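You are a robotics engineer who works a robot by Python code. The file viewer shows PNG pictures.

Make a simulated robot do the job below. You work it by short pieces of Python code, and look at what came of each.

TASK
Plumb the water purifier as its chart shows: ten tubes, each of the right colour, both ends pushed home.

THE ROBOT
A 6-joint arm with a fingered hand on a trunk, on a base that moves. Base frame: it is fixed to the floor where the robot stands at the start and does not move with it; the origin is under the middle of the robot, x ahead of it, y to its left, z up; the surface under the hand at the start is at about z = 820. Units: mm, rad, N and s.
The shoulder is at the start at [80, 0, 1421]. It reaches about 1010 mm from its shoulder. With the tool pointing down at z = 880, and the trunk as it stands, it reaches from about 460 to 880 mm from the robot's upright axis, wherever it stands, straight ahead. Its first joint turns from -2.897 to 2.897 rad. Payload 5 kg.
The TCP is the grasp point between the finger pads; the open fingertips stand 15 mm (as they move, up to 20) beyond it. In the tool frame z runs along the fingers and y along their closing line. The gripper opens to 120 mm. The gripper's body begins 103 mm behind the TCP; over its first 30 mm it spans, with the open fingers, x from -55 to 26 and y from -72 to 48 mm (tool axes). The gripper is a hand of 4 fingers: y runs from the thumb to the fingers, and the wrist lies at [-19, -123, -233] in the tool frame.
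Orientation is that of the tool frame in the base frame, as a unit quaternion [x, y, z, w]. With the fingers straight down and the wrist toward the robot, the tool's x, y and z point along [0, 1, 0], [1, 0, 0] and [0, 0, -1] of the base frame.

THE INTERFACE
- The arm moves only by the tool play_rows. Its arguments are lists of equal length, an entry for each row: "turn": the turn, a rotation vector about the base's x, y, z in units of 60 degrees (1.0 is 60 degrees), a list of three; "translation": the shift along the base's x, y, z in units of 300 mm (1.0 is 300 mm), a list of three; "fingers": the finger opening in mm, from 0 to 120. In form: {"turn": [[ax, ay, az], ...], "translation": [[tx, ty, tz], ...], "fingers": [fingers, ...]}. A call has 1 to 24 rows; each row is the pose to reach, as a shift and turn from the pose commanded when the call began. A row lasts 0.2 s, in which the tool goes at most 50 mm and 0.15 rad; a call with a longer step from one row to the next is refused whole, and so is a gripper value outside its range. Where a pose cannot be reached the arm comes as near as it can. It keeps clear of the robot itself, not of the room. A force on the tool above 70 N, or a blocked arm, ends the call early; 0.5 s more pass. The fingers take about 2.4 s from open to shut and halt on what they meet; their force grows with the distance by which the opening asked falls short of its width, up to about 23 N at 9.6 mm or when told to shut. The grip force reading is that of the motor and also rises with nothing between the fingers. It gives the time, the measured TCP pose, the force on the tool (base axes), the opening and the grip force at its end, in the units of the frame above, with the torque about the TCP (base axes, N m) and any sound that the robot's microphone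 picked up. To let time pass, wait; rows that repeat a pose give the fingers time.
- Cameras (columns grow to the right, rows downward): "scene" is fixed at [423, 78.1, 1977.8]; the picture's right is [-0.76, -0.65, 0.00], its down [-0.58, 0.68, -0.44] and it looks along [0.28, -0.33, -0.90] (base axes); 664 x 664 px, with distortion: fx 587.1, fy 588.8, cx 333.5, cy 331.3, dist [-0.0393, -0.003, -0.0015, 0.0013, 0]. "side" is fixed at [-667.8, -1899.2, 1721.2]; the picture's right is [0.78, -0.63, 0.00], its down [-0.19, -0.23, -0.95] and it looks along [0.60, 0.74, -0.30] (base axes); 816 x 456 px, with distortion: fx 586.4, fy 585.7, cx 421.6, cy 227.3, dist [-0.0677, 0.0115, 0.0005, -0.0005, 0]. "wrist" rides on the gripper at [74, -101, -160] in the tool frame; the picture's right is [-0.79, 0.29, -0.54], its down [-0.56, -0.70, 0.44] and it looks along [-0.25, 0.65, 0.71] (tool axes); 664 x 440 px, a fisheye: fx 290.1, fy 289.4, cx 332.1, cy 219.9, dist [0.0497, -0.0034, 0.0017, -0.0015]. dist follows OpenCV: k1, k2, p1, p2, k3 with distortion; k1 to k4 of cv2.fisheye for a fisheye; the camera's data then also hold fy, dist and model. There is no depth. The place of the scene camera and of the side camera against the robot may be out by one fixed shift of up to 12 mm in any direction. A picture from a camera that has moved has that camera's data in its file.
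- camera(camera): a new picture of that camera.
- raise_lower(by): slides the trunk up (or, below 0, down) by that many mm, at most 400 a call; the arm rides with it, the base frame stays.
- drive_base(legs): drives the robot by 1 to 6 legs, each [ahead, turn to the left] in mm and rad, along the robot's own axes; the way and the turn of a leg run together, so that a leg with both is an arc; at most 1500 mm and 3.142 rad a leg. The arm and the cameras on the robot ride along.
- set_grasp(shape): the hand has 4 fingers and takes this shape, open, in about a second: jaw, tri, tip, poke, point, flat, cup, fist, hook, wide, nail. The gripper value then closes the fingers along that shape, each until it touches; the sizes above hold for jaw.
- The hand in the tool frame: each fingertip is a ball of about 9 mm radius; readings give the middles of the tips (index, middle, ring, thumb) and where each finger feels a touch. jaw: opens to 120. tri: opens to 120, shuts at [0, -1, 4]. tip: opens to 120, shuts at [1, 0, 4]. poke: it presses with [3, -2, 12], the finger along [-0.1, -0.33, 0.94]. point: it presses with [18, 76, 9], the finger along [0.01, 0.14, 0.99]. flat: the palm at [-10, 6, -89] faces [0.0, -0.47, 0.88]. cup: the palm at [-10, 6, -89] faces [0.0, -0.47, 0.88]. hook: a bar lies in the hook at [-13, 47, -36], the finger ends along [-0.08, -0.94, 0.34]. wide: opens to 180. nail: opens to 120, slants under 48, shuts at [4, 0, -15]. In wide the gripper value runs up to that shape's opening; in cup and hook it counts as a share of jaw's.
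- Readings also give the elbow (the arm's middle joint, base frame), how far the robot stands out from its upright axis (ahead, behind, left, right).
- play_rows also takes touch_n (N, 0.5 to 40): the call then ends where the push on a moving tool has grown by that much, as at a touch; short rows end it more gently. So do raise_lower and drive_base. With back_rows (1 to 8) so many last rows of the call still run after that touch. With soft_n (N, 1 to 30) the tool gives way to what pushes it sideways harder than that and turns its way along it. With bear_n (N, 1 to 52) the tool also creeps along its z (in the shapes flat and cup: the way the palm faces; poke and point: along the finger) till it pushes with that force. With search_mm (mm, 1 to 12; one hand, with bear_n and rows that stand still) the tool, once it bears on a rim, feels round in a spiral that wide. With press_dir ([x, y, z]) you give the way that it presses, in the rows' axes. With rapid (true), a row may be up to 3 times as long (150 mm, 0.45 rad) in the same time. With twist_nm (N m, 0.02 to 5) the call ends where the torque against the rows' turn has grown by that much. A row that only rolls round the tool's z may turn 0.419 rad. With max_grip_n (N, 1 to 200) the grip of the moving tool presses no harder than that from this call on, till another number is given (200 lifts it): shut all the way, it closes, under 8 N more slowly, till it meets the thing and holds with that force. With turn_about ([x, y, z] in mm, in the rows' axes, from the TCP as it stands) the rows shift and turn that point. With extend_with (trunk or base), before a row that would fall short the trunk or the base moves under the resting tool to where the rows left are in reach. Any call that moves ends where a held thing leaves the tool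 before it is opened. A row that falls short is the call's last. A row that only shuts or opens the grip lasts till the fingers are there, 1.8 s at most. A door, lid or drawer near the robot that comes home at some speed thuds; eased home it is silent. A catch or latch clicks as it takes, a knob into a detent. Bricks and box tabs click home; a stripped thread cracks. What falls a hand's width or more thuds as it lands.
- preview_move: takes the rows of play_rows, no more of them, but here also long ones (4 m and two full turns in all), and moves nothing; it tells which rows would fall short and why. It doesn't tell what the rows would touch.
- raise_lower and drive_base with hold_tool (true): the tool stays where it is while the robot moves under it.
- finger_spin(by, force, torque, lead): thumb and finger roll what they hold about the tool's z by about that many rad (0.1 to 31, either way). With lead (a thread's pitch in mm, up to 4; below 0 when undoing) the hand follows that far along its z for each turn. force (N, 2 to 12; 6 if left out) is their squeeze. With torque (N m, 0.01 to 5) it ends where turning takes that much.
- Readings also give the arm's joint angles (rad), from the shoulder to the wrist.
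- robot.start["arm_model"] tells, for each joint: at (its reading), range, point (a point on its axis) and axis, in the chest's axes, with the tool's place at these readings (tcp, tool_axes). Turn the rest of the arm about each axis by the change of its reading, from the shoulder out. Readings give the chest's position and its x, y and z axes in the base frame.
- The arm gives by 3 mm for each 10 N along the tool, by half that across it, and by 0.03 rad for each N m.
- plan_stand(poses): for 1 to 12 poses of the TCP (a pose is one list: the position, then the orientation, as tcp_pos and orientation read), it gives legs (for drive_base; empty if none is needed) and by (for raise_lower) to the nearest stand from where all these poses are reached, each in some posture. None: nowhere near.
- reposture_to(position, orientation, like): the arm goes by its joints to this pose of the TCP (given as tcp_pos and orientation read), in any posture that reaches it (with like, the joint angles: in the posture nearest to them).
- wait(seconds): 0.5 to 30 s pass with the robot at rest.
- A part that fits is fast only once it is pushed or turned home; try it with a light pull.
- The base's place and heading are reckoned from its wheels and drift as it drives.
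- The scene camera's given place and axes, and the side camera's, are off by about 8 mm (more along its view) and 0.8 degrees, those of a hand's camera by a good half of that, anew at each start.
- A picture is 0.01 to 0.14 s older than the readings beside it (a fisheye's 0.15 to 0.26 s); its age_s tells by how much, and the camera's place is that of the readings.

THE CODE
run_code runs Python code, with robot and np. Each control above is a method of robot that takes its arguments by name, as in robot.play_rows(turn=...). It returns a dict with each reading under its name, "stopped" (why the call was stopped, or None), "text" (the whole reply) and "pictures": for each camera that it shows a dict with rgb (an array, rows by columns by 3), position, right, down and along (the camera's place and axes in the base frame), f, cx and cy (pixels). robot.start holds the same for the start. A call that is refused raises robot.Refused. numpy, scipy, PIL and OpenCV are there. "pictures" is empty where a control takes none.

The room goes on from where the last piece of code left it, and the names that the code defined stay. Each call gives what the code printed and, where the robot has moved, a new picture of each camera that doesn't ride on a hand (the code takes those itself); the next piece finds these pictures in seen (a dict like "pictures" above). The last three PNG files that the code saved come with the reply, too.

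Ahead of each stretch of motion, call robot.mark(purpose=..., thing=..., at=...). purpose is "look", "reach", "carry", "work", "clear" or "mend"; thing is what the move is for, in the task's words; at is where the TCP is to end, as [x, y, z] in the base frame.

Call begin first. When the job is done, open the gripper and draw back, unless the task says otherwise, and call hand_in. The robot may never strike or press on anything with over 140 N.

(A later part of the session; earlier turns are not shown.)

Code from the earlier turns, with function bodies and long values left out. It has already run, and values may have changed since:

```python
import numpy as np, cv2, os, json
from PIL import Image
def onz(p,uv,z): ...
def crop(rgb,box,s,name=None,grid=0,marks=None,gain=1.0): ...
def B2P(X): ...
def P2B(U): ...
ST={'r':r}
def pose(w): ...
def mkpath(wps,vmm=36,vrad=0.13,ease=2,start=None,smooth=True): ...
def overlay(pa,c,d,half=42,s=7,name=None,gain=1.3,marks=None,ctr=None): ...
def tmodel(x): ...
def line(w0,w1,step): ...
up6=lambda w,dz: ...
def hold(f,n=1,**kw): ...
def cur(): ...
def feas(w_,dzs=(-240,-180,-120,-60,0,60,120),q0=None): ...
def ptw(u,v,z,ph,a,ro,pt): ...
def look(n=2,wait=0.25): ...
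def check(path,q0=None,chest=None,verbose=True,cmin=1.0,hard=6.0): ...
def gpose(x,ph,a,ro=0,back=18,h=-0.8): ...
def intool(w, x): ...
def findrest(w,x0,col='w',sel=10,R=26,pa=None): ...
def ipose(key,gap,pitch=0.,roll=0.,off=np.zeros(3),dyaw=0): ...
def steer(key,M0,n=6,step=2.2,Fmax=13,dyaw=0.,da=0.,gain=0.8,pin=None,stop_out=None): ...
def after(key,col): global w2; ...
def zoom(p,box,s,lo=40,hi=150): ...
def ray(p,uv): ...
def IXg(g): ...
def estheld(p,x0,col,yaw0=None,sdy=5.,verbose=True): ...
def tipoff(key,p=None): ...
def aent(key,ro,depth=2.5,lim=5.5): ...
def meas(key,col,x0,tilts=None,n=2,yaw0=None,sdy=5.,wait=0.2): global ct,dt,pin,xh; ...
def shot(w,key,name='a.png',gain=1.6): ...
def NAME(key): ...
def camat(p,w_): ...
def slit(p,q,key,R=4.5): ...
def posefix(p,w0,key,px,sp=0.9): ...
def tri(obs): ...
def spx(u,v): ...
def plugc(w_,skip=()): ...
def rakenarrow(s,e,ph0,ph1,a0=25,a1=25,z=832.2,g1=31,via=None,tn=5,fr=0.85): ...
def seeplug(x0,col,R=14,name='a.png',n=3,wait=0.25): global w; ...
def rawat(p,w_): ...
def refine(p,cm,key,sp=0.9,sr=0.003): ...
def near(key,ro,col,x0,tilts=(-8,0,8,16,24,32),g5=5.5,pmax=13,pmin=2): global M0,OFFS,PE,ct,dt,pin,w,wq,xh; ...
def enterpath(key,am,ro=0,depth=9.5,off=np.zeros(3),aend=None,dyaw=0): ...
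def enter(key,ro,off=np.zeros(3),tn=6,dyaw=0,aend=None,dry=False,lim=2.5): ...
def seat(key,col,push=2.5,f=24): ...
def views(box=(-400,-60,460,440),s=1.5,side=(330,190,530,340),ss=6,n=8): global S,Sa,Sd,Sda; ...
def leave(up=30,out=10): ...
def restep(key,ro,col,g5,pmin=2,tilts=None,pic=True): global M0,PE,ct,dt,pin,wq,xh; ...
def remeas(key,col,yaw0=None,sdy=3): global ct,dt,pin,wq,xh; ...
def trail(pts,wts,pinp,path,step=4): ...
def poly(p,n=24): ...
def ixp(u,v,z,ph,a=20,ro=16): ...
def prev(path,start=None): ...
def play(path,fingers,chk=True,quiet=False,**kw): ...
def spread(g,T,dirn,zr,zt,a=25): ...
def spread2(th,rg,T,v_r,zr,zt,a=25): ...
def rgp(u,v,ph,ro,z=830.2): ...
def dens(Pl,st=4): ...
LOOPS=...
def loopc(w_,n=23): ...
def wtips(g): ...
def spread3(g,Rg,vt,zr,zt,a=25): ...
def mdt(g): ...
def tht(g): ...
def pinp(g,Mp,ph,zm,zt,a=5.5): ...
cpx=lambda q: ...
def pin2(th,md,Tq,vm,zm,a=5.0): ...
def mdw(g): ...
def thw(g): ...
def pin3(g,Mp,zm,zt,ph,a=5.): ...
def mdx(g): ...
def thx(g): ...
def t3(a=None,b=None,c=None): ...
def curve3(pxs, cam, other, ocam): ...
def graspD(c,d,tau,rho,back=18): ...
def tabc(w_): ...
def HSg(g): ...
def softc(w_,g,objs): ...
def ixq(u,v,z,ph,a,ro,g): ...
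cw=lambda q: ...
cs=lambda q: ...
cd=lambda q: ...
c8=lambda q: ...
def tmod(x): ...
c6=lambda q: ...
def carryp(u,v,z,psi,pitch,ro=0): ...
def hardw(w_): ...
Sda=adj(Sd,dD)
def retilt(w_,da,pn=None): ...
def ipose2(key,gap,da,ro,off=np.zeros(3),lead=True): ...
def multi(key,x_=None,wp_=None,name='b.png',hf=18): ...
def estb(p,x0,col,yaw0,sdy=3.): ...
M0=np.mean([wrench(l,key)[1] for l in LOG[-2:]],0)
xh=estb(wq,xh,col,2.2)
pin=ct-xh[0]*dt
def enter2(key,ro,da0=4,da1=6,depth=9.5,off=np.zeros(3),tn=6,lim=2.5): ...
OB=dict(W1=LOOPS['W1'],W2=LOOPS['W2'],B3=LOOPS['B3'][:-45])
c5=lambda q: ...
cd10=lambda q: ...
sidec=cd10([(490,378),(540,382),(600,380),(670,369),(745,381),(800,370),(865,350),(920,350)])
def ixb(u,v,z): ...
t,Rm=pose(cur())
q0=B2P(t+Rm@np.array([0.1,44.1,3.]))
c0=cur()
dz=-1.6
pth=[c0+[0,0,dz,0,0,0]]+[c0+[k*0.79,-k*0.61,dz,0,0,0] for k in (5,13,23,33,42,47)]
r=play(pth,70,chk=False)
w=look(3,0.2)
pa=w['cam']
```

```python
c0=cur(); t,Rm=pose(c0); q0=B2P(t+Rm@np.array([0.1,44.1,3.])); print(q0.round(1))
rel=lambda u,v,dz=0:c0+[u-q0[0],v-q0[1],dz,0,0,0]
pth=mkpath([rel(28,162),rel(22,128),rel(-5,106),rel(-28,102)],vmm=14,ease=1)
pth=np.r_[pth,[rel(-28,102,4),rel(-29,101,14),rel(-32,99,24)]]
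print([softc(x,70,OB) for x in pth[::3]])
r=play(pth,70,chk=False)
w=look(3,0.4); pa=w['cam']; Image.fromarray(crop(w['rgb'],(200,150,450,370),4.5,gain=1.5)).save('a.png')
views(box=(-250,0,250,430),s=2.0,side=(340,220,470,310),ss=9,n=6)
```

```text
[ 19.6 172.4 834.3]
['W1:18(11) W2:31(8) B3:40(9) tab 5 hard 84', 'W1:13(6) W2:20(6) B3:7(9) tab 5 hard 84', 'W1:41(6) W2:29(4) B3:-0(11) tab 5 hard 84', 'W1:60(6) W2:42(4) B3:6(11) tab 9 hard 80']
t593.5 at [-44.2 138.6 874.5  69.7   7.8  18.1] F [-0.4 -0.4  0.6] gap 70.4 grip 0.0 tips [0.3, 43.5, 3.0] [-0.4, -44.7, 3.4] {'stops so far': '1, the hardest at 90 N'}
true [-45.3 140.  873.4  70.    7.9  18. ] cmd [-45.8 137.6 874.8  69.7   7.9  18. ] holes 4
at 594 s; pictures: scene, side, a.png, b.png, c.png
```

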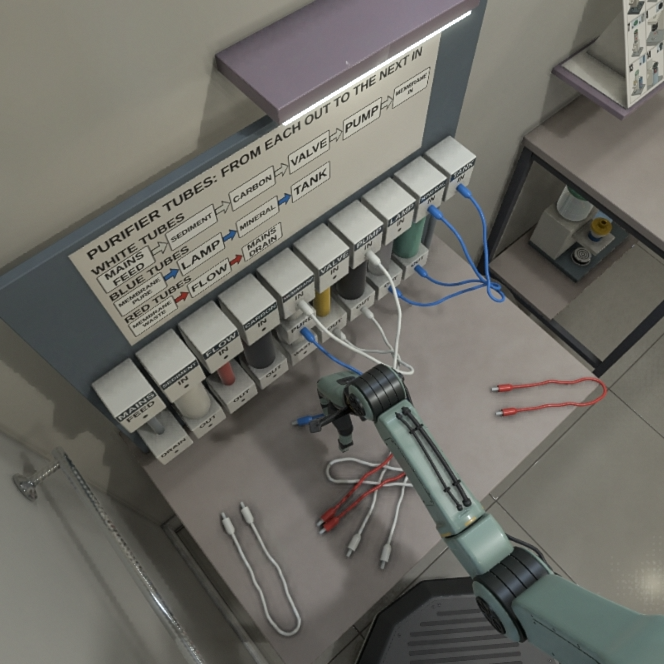

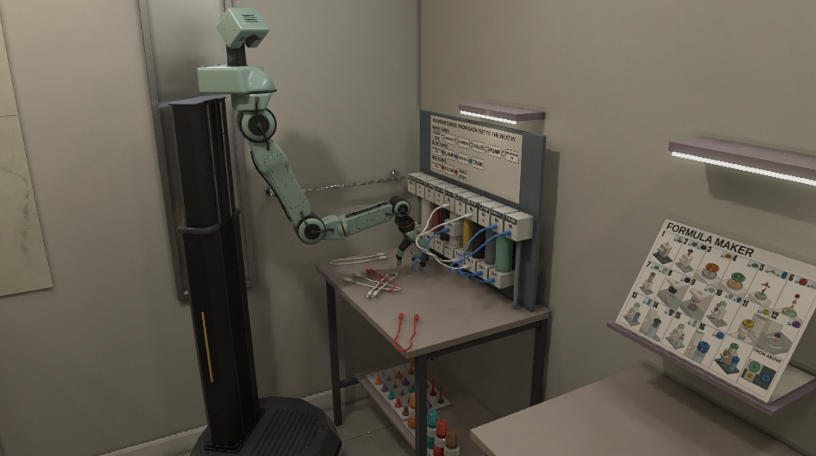

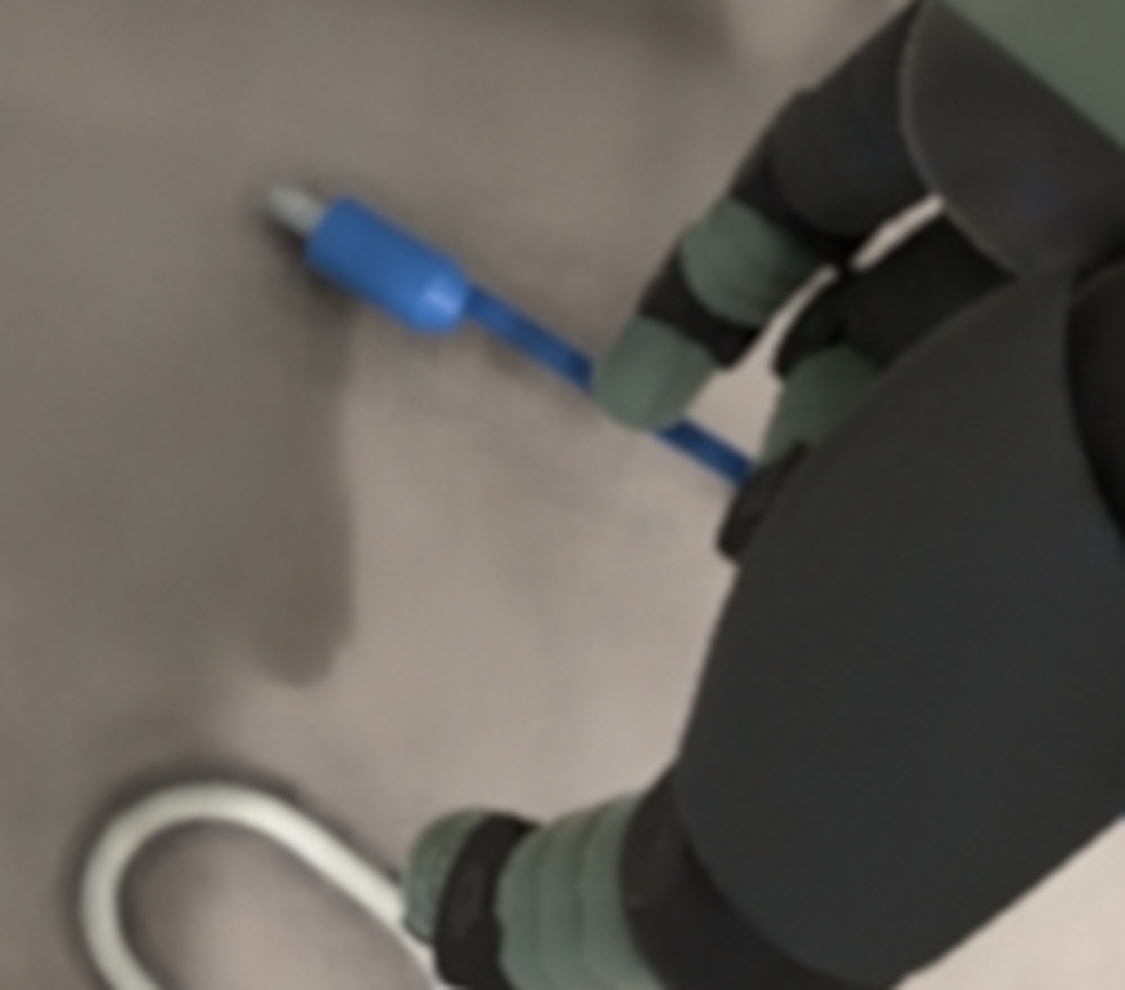

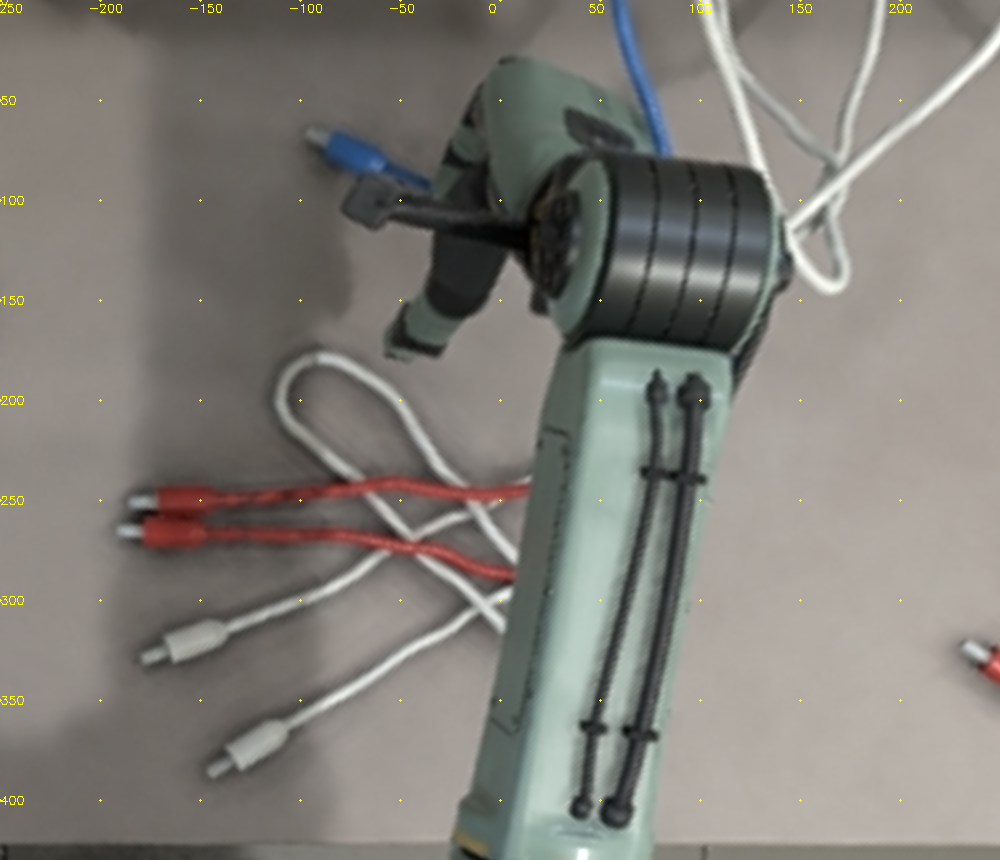

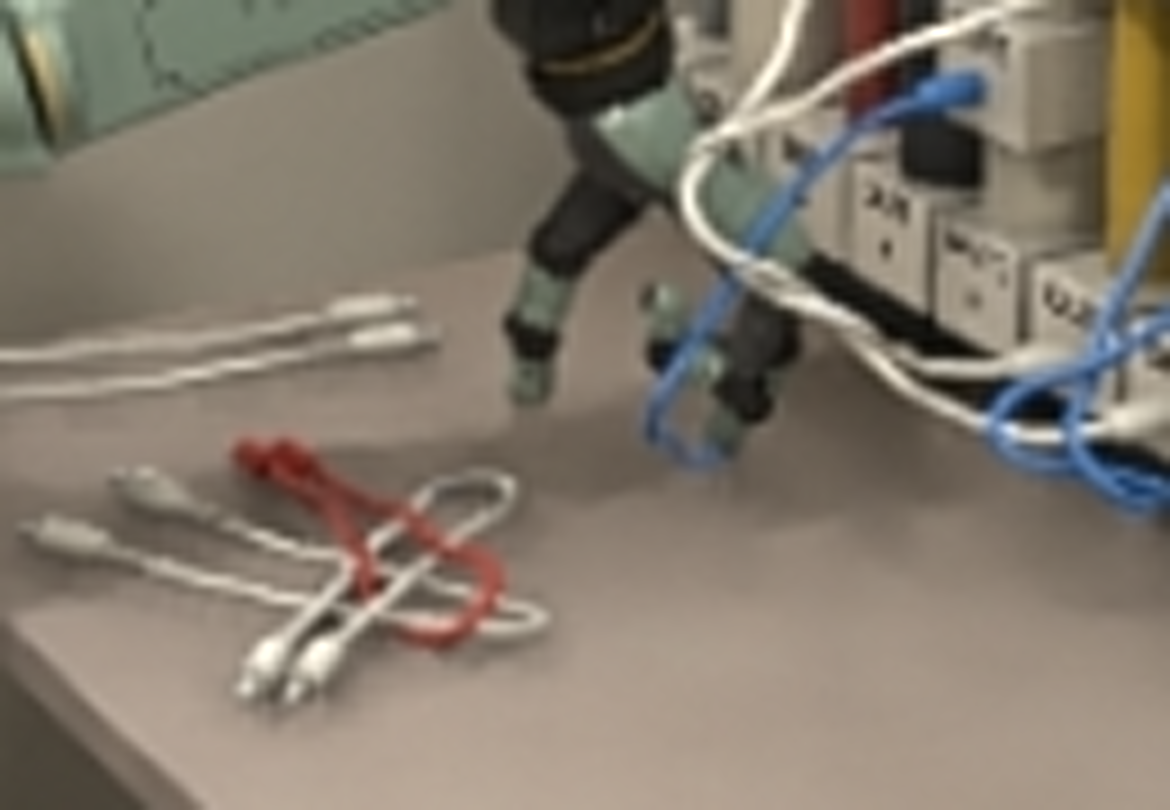

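```python
xB=findrest(w,np.array([-85,72,828,62,-14.]),col='b',sel=8,R=14); ST['cmd']=w['true'].copy()
g=gpose(xB,xB[3]-8,24+xB[4]); H=up6(g,22); print(softc(g,30,OB))
pth=mkpath([up6(cur(),5)+[-8,-8,0,-3,0,-4],H],vmm=12,vrad=0.08,ease=1); n=len(pth); print(n)
robot.mark(purpose='reach',thing='blue tube: plug for LAMP IN',at=P2B(g[:3]).tolist())
r=play(pth,[max(30.,70-9.*(i+1)) for i in range(n)],quiet=True)
if r['finger_gap']>34: hold(30,1)
w=look(4,0.3); xB=findrest(w,xB,col='b',sel=10,R=18); print(intool(w,xB)); overlay(w['cam'],*tmodel(xB),name='a.png',half=60,s=6,gain=1.6); ST['cmd']=w['true'].copy()
views(box=(-250,0,250,430),s=1.6,side=(380,220,470,300),ss=10,n=6)
```

```text
plug [-85.8  74.9 827.2  64.1 -13.3] score 25.6 0.7 76.0
g [-68.4  82.  814.3  56.1  10.7   0. ] in-hand tilt 24.1 yaw -7.8
W1:83(11) W2:110(4) B3:44(11) tab -1 hard 54
8
t595.7 at [-69.4  80.1 836.2  55.8  10.7   0.1] F [-0.5 -0.7 -1.2] gap 29.7 grip 0.1 tips [4.8, 23.2, -14.7] [2.7, -24.9, -17.0] {'stops so far': '1, the hardest at 90 N'}
true [-69.7  80.8 836.   55.8  10.9  -0.2] cmd [-68.4  82.  836.3  56.1  10.7   0. ] holes 4
plug [-91.2  54.  827.2  58.5 -11.1] score 8.8 0.86 53.0
[35.7 13.  18.5 22.  -2.6]
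at 596 s; pictures: scene, side, a.png, b.png, c.png
```

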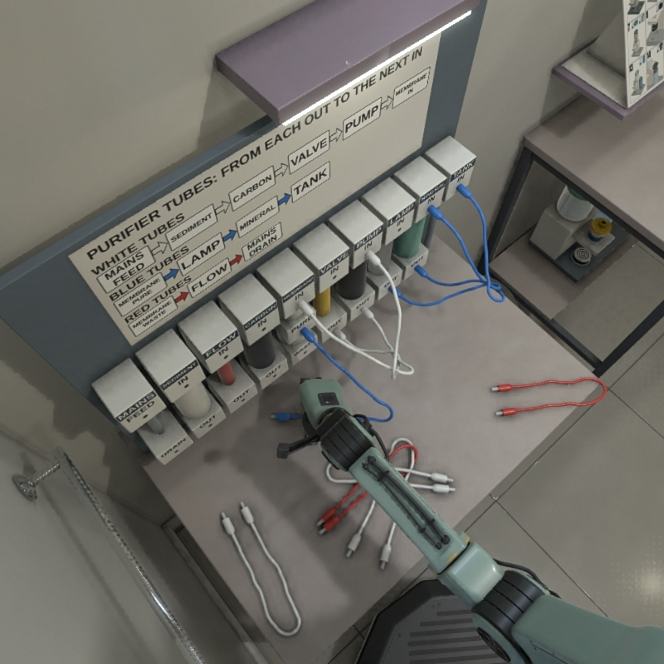

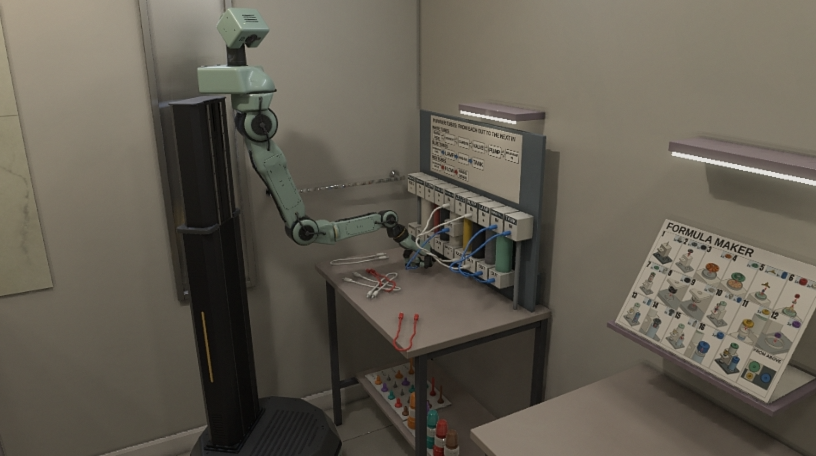

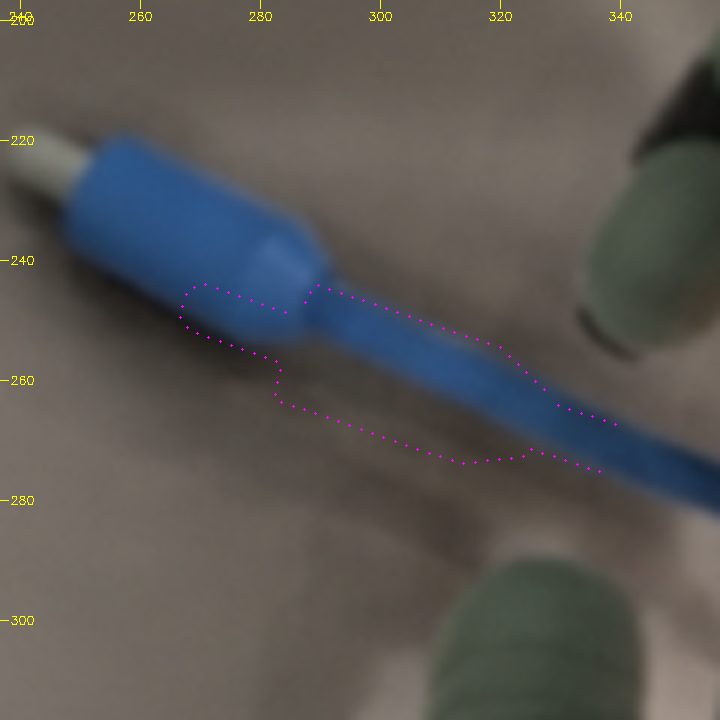

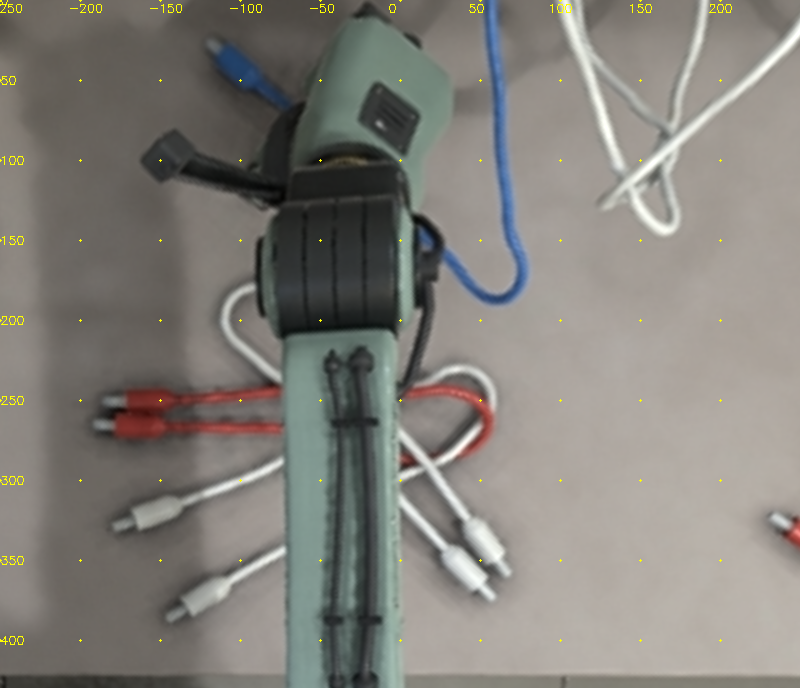

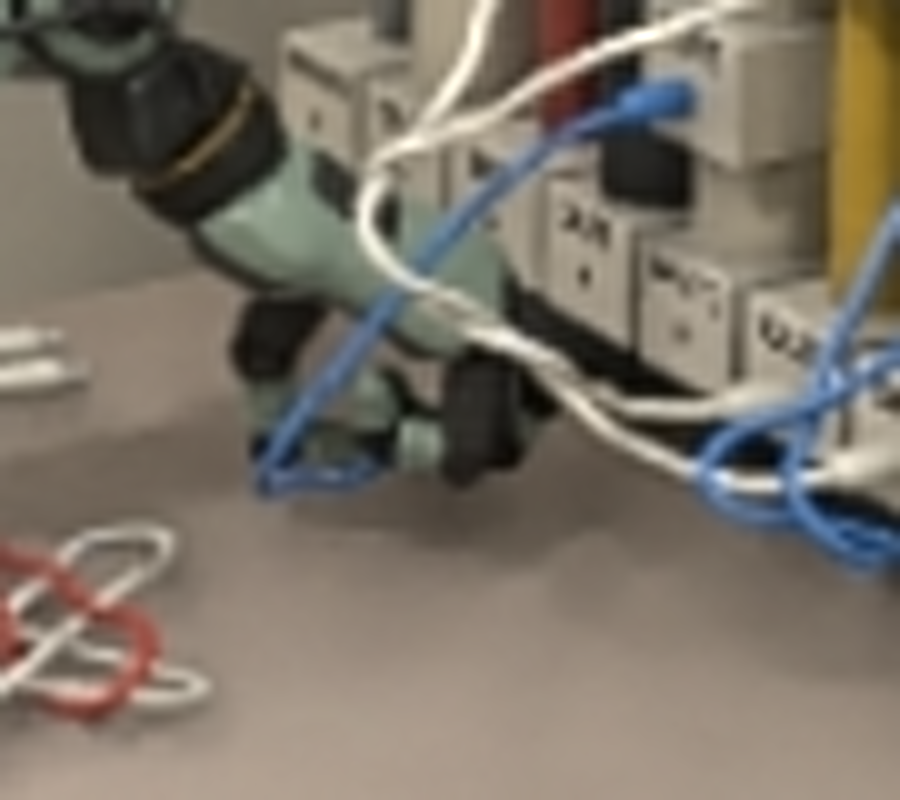

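```python
xB=findrest(w,np.array([-112,33,827.5,47,-10.]),col='b',sel=8,R=16)
g=gpose(xB,xB[3]-8,25+xB[4]); H=up6(g,24); print(softc(g,30,OB),plugc(g),feas(g,(47,)))
pth=mkpath([up6(cur(),12),up6(H,10),H],vmm=14,vrad=0.08,ease=1)
r=play(pth,30,quiet=True)
w=look(4,0.3); xB=findrest(w,xB,col='b',sel=10,R=22); print(intool(w,xB)); overlay(w['cam'],*tmodel(xB),name='a.png',half=60,s=6,gain=1.8); ST['cmd']=w['true'].copy()
```

```text
plug [-111.    33.8  827.2   46.6  -14.4] score 25.8 0.79 90.0
g [-96.7  45.8 814.6  38.6  10.6   0. ] in-hand tilt 25.1 yaw -7.7
W1:110(11) W2:146(2) B3:72(11) tab -1 hard 25 (99, None, None)  47:m0.94j4c18q7=1.3
t597.7 at [-94.1  44.6 839.9  38.6  10.6   0.3] F [-0.8  0.1  0.9] gap 30.3 grip 0.1 tips [4.8, 23.2, -14.7] [2.7, -24.9, -17.0] {'stops so far': '1, the hardest at 90 N'}
true [-96.7  46.1 840.1  39.1  10.8   0.5] cmd [-96.7  45.8 838.6  38.6  10.6   0. ] holes 2
plug [-110.7   34.4  827.2   42.8  -19.8] score 21.8 0.55 81.0
[26.  -0.5 21.6 30.6 -3.4]
at 598 s; pictures: scene, side, a.png
```

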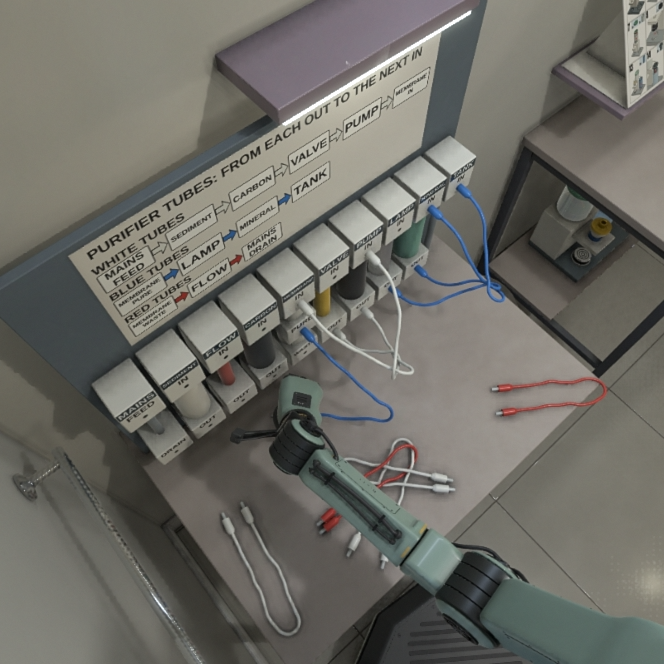

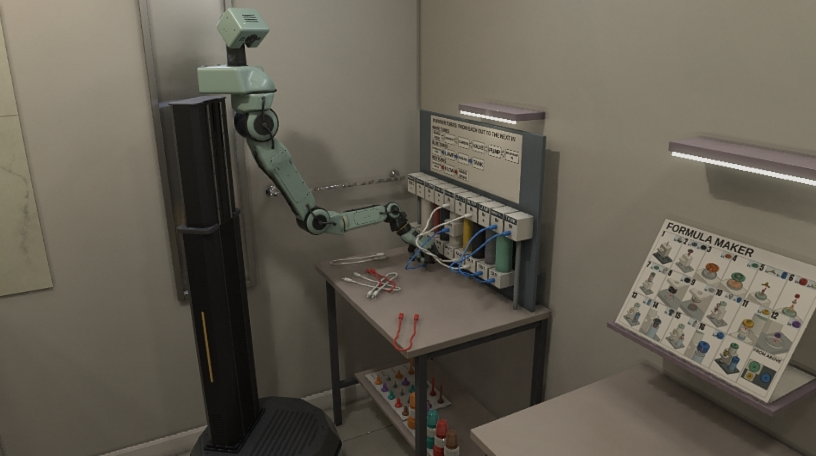

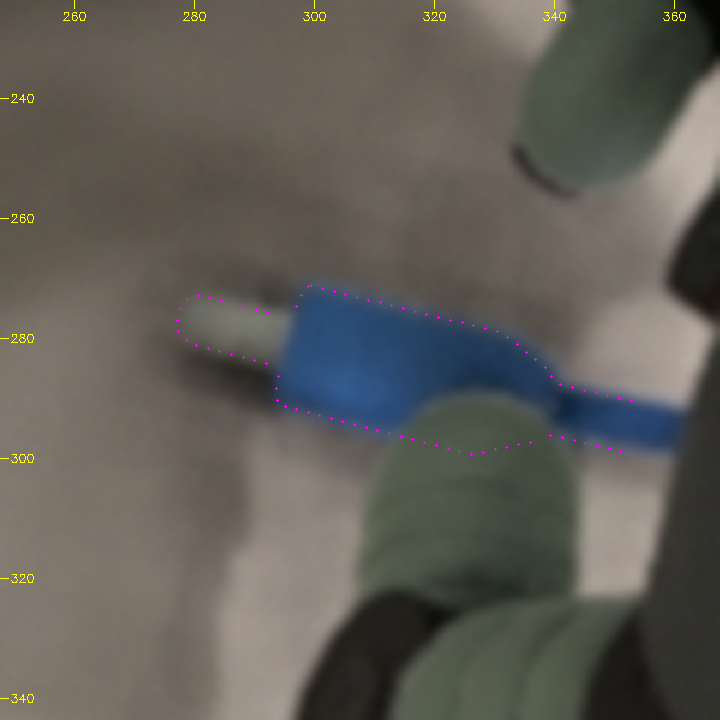

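```python
key='LAMP_T'; RO=0; col='b'
g=gpose(xB,xB[3]-7,7,h=-1.2,back=17.8); print(softc(g,30,OB),hardw(g))
r=play(mkpath([up6(g,8),g],vmm=7,ease=1),30,touch_n=4,chk=False)
w=look(3,0.2); x=findrest(w,xB,col='b',sel=8,R=10); print(intool(w,x)); overlay(w['cam'],*tmodel(x),name='a.png',half=60,s=6,gain=1.8); ST['cmd']=w['true'].copy()
```

```text
g [-96.9  47.8 816.   35.8   7.    0. ] in-hand tilt 26.9 yaw -6.6
W1:114(11) W2:152(4) B3:74(11) tab 1 hard 24 24(9)
t599.1 at [-94.3  44.9 816.   35.3   6.7  -0.2] F [ 0.9 -0.5 -0.5] gap 30.3 grip 0.1 tips [4.8, 23.2, -14.7] [2.7, -24.9, -17.0] {'stops so far': '1, the hardest at 90 N'}
true [-96.9  48.9 816.3  35.6   6.6  -0.1] cmd [-96.9  47.8 816.   35.8   7.    0. ] holes 3
plug [-111.6   34.1  828.2   36.6  -24.7] score 24.1 0.68 104.0
[18.7 -1.7 -3.9 31.3 -0.9]
at 599 s; pictures: scene, side, a.png
```

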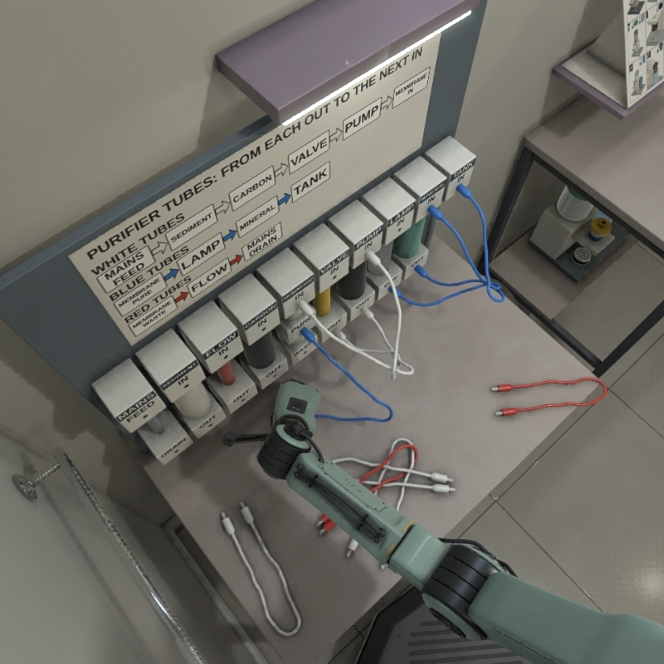

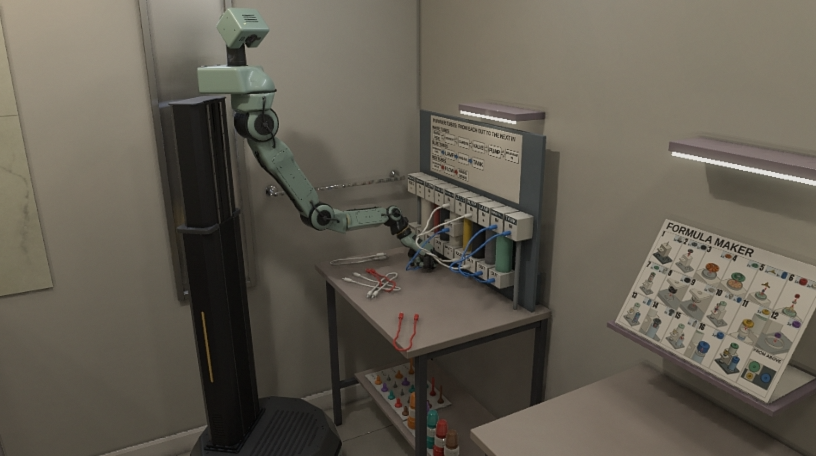

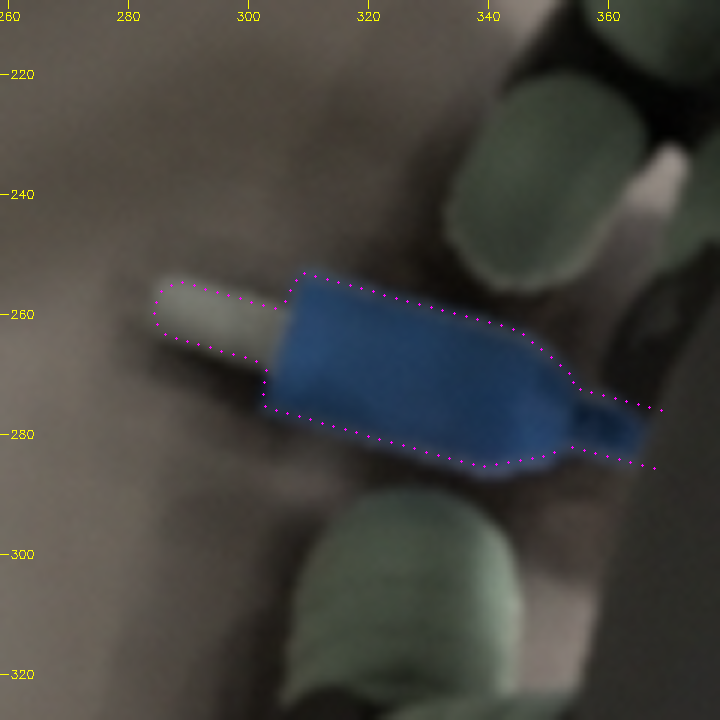

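```python
r=play([up6(cur(),0.7)],24,chk=False); r=hold(0,1,max_grip_n=200)
w=meas(key,col,np.array([18.5,0,0.3,25,-7.]),wait=0.1); shot(w,key); ST['cmd']=w['true'].copy()
OB=dict(W1=LOOPS['W1'],W2=LOOPS['W2'],B=LOOPS['B'])
E_=ipose(key,32,12,RO); print(E_.round(1))
wp=[carryp(-110,62,870,44,-10),carryp(-125,95,980,42,8),carryp(-70,110,1120,25,25),carryp(70,105,1175,0,26),carryp(195,85,1150,-12,20),E_]
pth=mkpath(wp,vmm=34,vrad=0.11,ease=2); print(len(pth))
for x in pth[::2]: print(x.round(0),softc(x,10,OB),plugc(x))
check(pth)
```

```text
t600.4 at [-94.2  45.2 816.   35.3   6.7  -0.2] F [-0.1 -0.3 -0.1] gap 25.7 grip 0.1 tips [4.2, 22.3, -15.6] [3.0, -21.5, -17.5] {'stops so far': '1, the hardest at 90 N'}
t601.9 at [-94.2  45.2 816.   35.3   6.7  -0.2] F [-0.1 -0.7 -0.1] mean [-0.1 -0.1  0.3] gap 8.5 grip 23.1 tips [7.4, 11.7, -14.9] [3.4, -15.8, -17.9] touch [[5.9, 5.3, -15.2], None, None, [3.7, -8.6, -17.5]] {'stops so far': '1, the hardest at 90 N'}
true [-96.8  49.2 816.4  35.7   6.6  -0. ] cmd [-96.9  48.9 817.   35.6   6.6  -0.1] holes 3
held [ 18.2   0.4  -1.6  24.4 -11.4] yaws [np.float64(-11.4), np.float64(-11.5), np.float64(-11.5)] 0.71 75.0 tl 8.3 gap 8.5 grip 23.1
[ 236.3   51.1 1085.2  -11.4   36.1    2.4]
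21
[-100.   52.  827.   36.    9.   -0.] W1:116(11) W2:149(4) B:267(11) tab 11 hard 30 (94.0, 'MEM_M', 9)
[-113.   68.  879.   36.   18.   -0.] W1:129(15) W2:123(11) B:280(15) tab 63 hard 62 (78.0, 'MEM_M', 9)
[-120.   83.  944.   35.   29.    0.] W1:135(11) W2:94(10) B:294(15) tab 127 hard 94 (65.0, 'MEM_M', 15)
[-108.   93. 1010.   29.   38.    0.] W1:136(11) W2:66(15) B:304(15) tab 191 hard 112 (72.0, 'MEM_M', 15)
[ -81.   98. 1071.   22.   45.    0.] W1:138(20) W2:36(15) B:314(15) tab 245 hard 131 (67.0, 'MEM_T', 15)
[ -33.   99. 1118.   12.   49.    0.] W1:124(15) W2:39(16) B:283(15) tab 288 hard 145 (69.0, 'MEM_T', 16)
[  29.   97. 1144.    1.   50.    0.] W1:99(16) W2:61(24) B:239(15) tab 313 hard 154 (87.0, 'MEM_T', 14)
[  95.   92. 1153.   -9.   49.    0.] W1:75(16) W2:70(14) B:191(16) tab 323 hard 153 (91.0, 'MEM_T', 14)
[ 161.   82. 1142.  -15.   46.    0.] W1:54(24) W2:99(14) B:131(16) tab 315 hard 135 (71.0, 'PUMP_T', 14)
[ 216.   63. 1109.  -14.   40.    1.] W1:20(14) W2:131(13) B:66(16) tab 287 hard 110 (32.0, 'PUMP_T', 14)
[ 236.   51. 1085.  -11.   36.    2.] W1:25(14) W2:140(4) B:34(16) tab 267 hard 91 (33.0, 'PUMP_T', 14)
rows 21 ik True margin (0.44, 2, 10) hard (30.4, 9, 'front', 0) fingers (12.8, 14, 'table', 0) dq 0.17 q_end [ 0.46  0.48  1.62 -0.54 -1.45  1.56]
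at 602 s; pictures: scene, side, a.png
```

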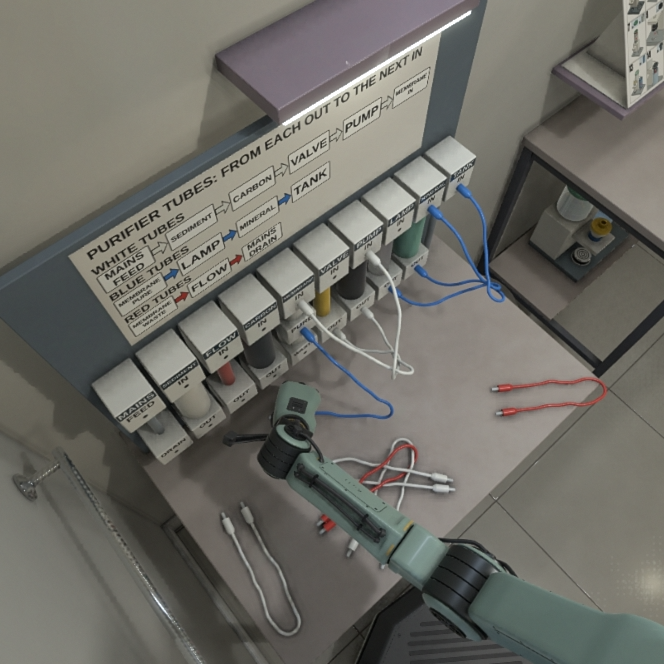

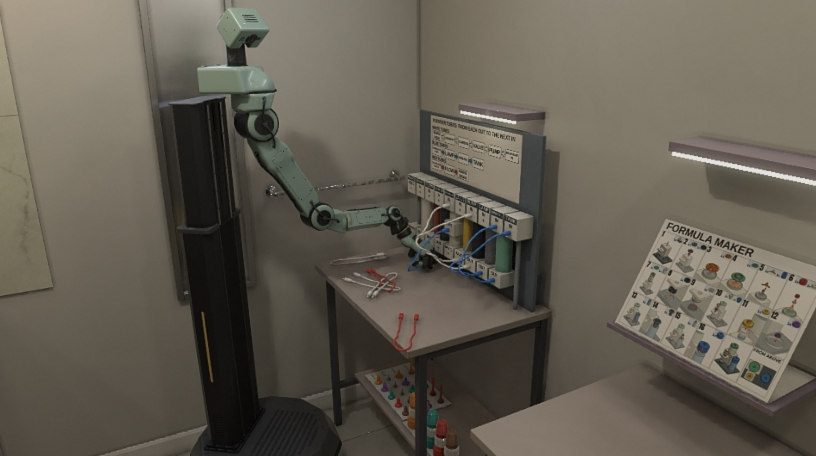

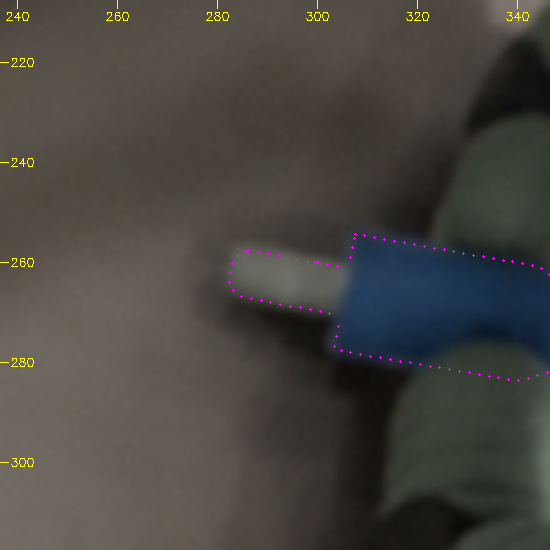

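```python
wp=[carryp(-110,62,870,44,-10),carryp(-125,105,980,42,8),carryp(-70,140,1125,25,25),carryp(75,150,1185,0,26),carryp(205,110,1160,-14,20),E_]
pth=mkpath(wp,vmm=36,vrad=0.11,ease=2); print(len(pth)); prev(pth)
robot.mark(purpose='carry',thing=NAME(key),at=P2B(E_[:3]).tolist())
r=play(pth,0)
near(key,RO,col,xh.copy(),tilts=(-8,0,8,16,24,32),g5=10)
views(box=(-250,0,460,430),s=1.3,side=(390,180,520,300),ss=7,n=3)
```

```text
21
every row is in reach
fingertips at the last pose, as now bent (base frame): [[681.0, -481.0, 1101.0], [644.0, -454.0, 1131.0], [624.0, -442.0, 1125.0], [685.0, -454.0, 1102.0]]
rows 21 ik True margin (0.32, 2, 11) hard (30.5, 9, 'front', 0) fingers (12.8, 14, 'table', 0) dq 0.19 q_end [ 0.46  0.48  1.62 -0.54 -1.45  1.56]
t606.7 at [ 237.7   48.9 1085.1  -11.8   36.2    2.5] F [-1.   1.1 -0.1] gap 6.3 grip 23.4 tips [7.9, 11.0, -14.1] [0.6, -16.0, -17.2] touch [[7.2, 5.5, -15.7], None, None, [2.7, -9.2, -16.9]] {'stops so far': '1, the hardest at 90 N'}
true [ 236.3   48.9 1085.7  -11.8   36.2    2.4] cmd [ 236.3   51.1 1085.2  -11.4   36.1    2.4] holes 1
held [ 18.8   1.1  -1.6  32.7 -10. ] yaws [np.float64(-10.2), np.float64(-9.5), np.float64(-10.2)] 0.55 62.0 tl 15.1 gap 6.3 grip 23.4
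tip (array([ 1.1, 29. , -5.3]), np.float64(1.9), np.float64(3.8))
t609.0 at [ 235.6   30.4 1090.   -10.1   34.6    0.4] F [0.6 0.1 0.4] gap 6.3 grip 23.0 tips [7.9, 11.0, -14.1] [0.6, -16.0, -17.2] touch [[8.1, 4.7, -14.9], None, None, [2.9, -8.5, -17.2]] {'stops so far': '1, the hardest at 90 N'}
held [18.8  1.1 -1.6 32.2 -9.8] yaws [np.float64(-9.8), np.float64(-9.8), np.float64(-9.8)] 0.56 60.0 tl 15.1 gap 6.3 grip 23.0
refined [ 235.4   30.3 1091.1  -10.    34.6    0.4] chain [ 236.6   30.5 1091.6  -10.1   34.7    0.3] holes ['LAMP_T']
tip (array([-1.1,  9.8, -0.6]), np.float64(0.0), np.float64(2.4)) entry pitch 2
at 609 s; pictures: scene, side, a.png, b.png, c.png
```

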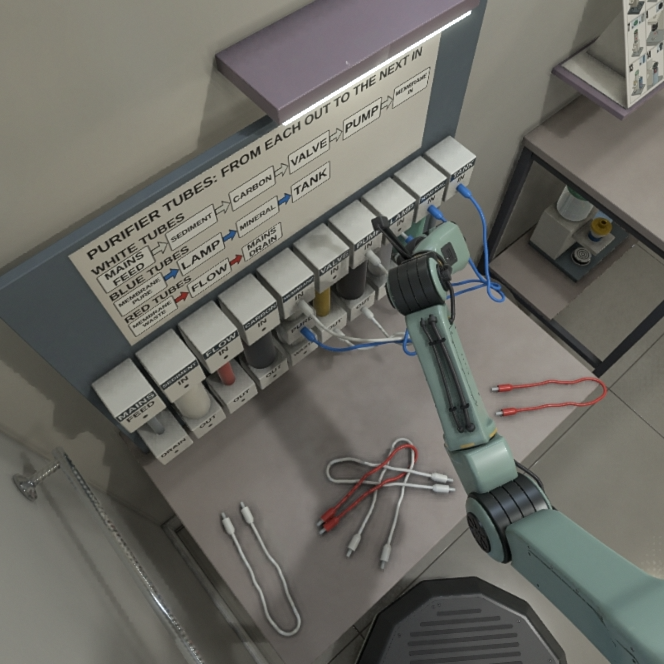

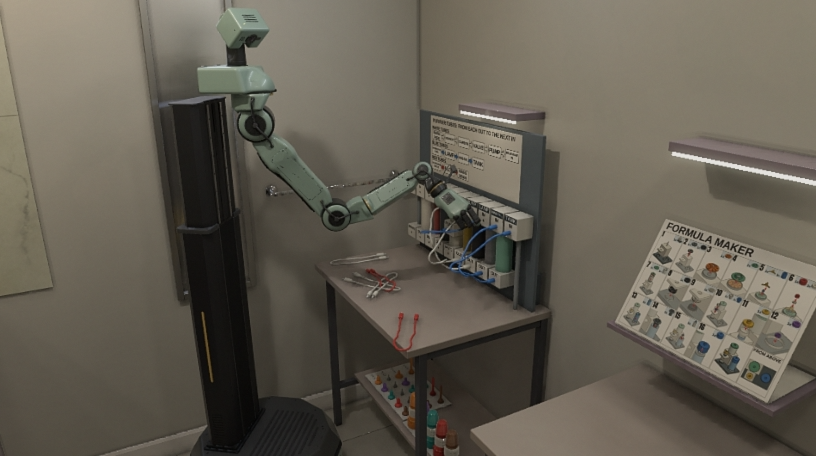

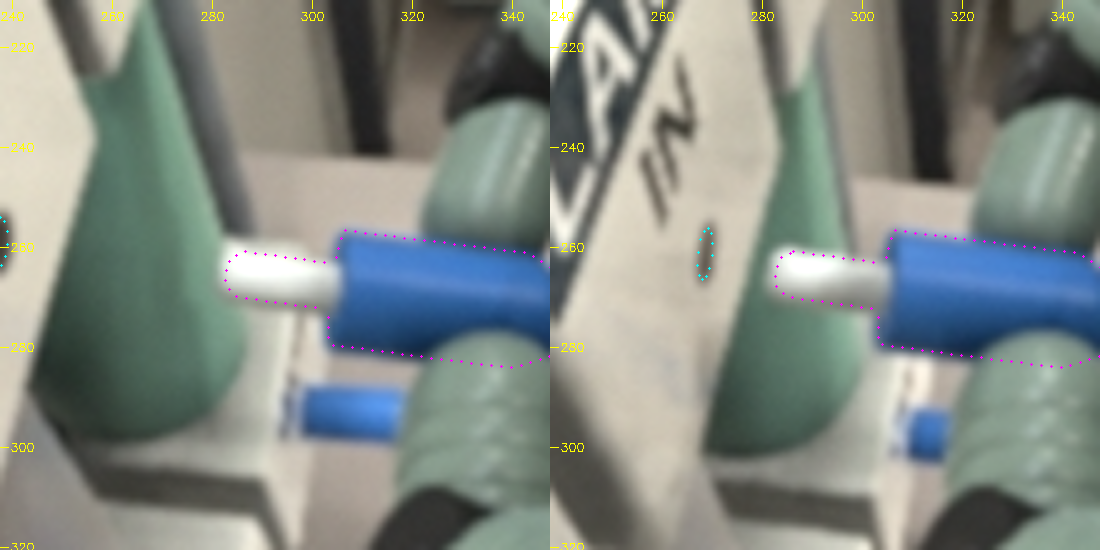

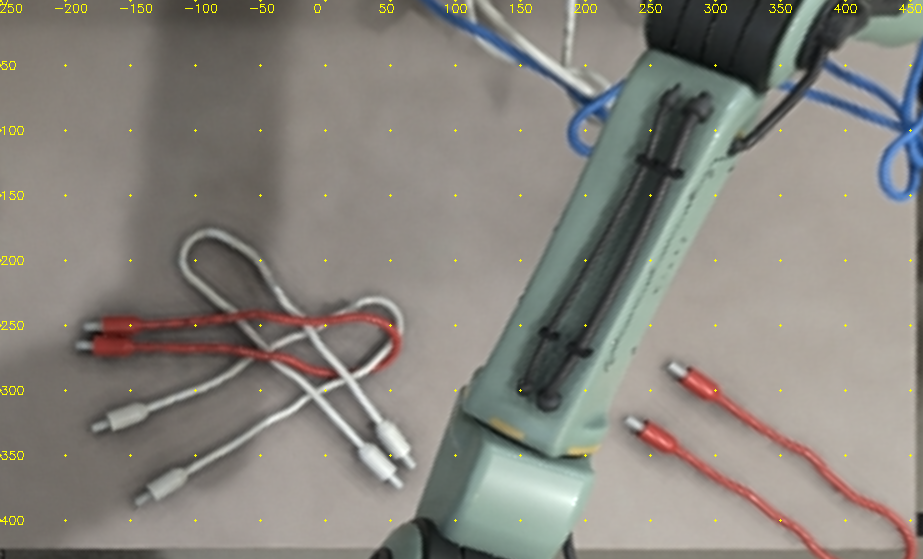

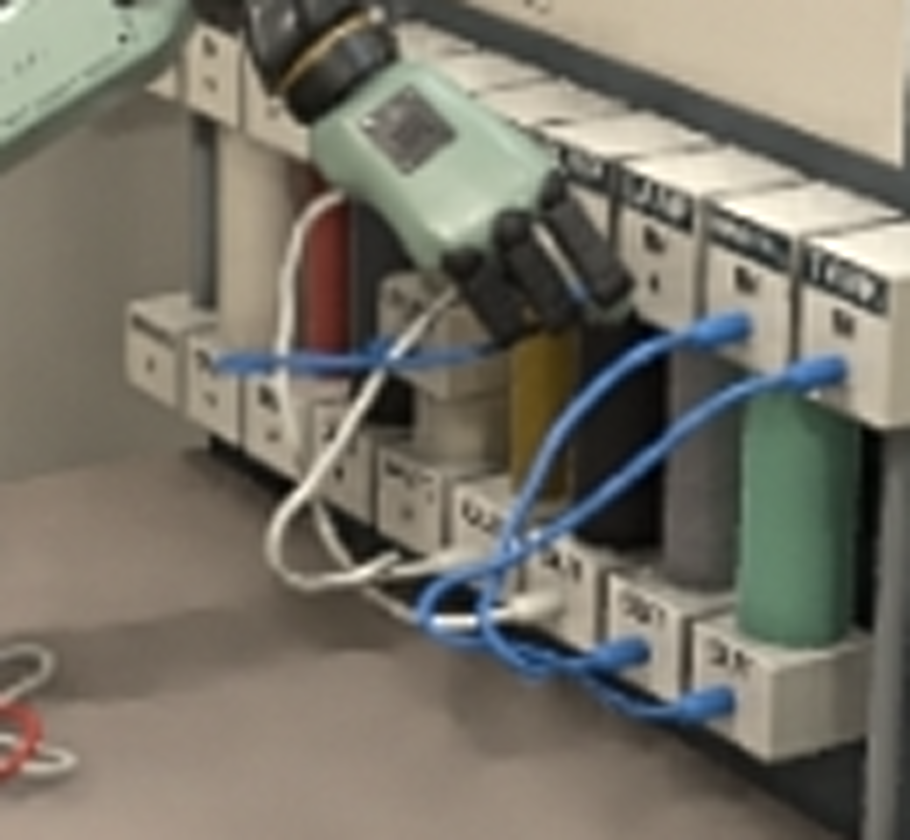

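```python
to=remeas(key,col); PE=2
dep=enter(key,RO,tn=6)
if dep>2.5: r=steer(key,M0,n=8,step=2.5,Fmax=18,pin=pin,stop_out=xh[0]-2.5)
after(key,col)
```

```text
held [18.8  1.1 -1.6 32.5 -9.7] yaws [np.float64(-9.7), np.float64(-9.7), np.float64(-9.7)] 0.57 60.0 tl 15.1 gap 6.3 grip 23.0
refined [ 235.4   30.4 1091.2  -10.    34.6    0.4] chain [ 235.4   30.3 1091.1  -10.    34.6    0.4] holes ['LAMP_T']
tip (array([-1.1,  9.8, -0.6]), np.float64(0.1), np.float64(2.1))
t612.1 at [ 239.1   16.9 1092.5   -9.9   34.8    0.5] F [-0.9  3.9  0.2] gap 6.3 grip 22.9 tips [7.9, 11.0, -14.1] [0.2, -15.0, -18.2] touch [[5.2, 4.6, -14.6], None, None, [2.0, -9.3, -17.5]] STOP stopped in row 12: the force on the tool changed by as much as was asked; the commanded pose now lies on the r {'stops so far': '1, the hardest at 90 N'}
F [-3.9  0.9  0.2] M [  6.5  -4.  -30.5] out 29.3 depth 3.3
t612.5 du -0.4 dz -0.1 s 2.5 -> F [-5.6 -0.3 -0.8] M [ 23.5 -91.  -20.5] out 30.3 gap 6.3 grip 23.0 tl 16 
t613.0 du -0.3 dz -1.2 s 2.5 -> F [-10.   -0.2  -0.8] M [ -5.5 -57.   15.5] out 29.1 gap 6.4 grip 23.1 tl 16 
t613.4 du 0.2 dz -0.8 s 2.5 -> F [-12.   -0.2  -1.9] M [ 16.5 -91.   21.5] out 28.3 gap 6.7 grip 23.4 tl 14 
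t613.9 du 0.3 dz -1.2 s 2.5 -> F [-5.1 -0.6  0.4] M [ -5.5 -82.   30.5] out 20.9 gap 5.3 grip 22.7 tl 15 
t614.4 du 0.4 dz -1.1 s 2.5 -> F [-6.9  1.5 -0.5] M [-22.5 -62.    9.5] out 20.6 gap 5.3 grip 22.8 tl 15 
t615.0 du 0.1 dz -0.8 s 2.5 -> F [-6.2  0.6 -1.2] M [ -37.5 -102.    24.5] out 19.8 gap 5.2 grip 23.4 tl 15 
t615.6 du 0.3 dz -1.2 s 2.5 -> F [-5.1  0.2 -1.2] M [ -4.5 -65.   64.5] out 15.9 gap 5.2 grip 23.0 tl 15 
true [ 237.8    2.6 1085.9  -10.1   34.8    0.3] cmd [ 239.8   -0.6 1086.2   -9.9   34.8    0.5] holes 0
pinch-hole (right,out,up) [ 0.1 15.9 -8.8] tipline 15.1
at 616 s; pictures: scene, side, b.png
```

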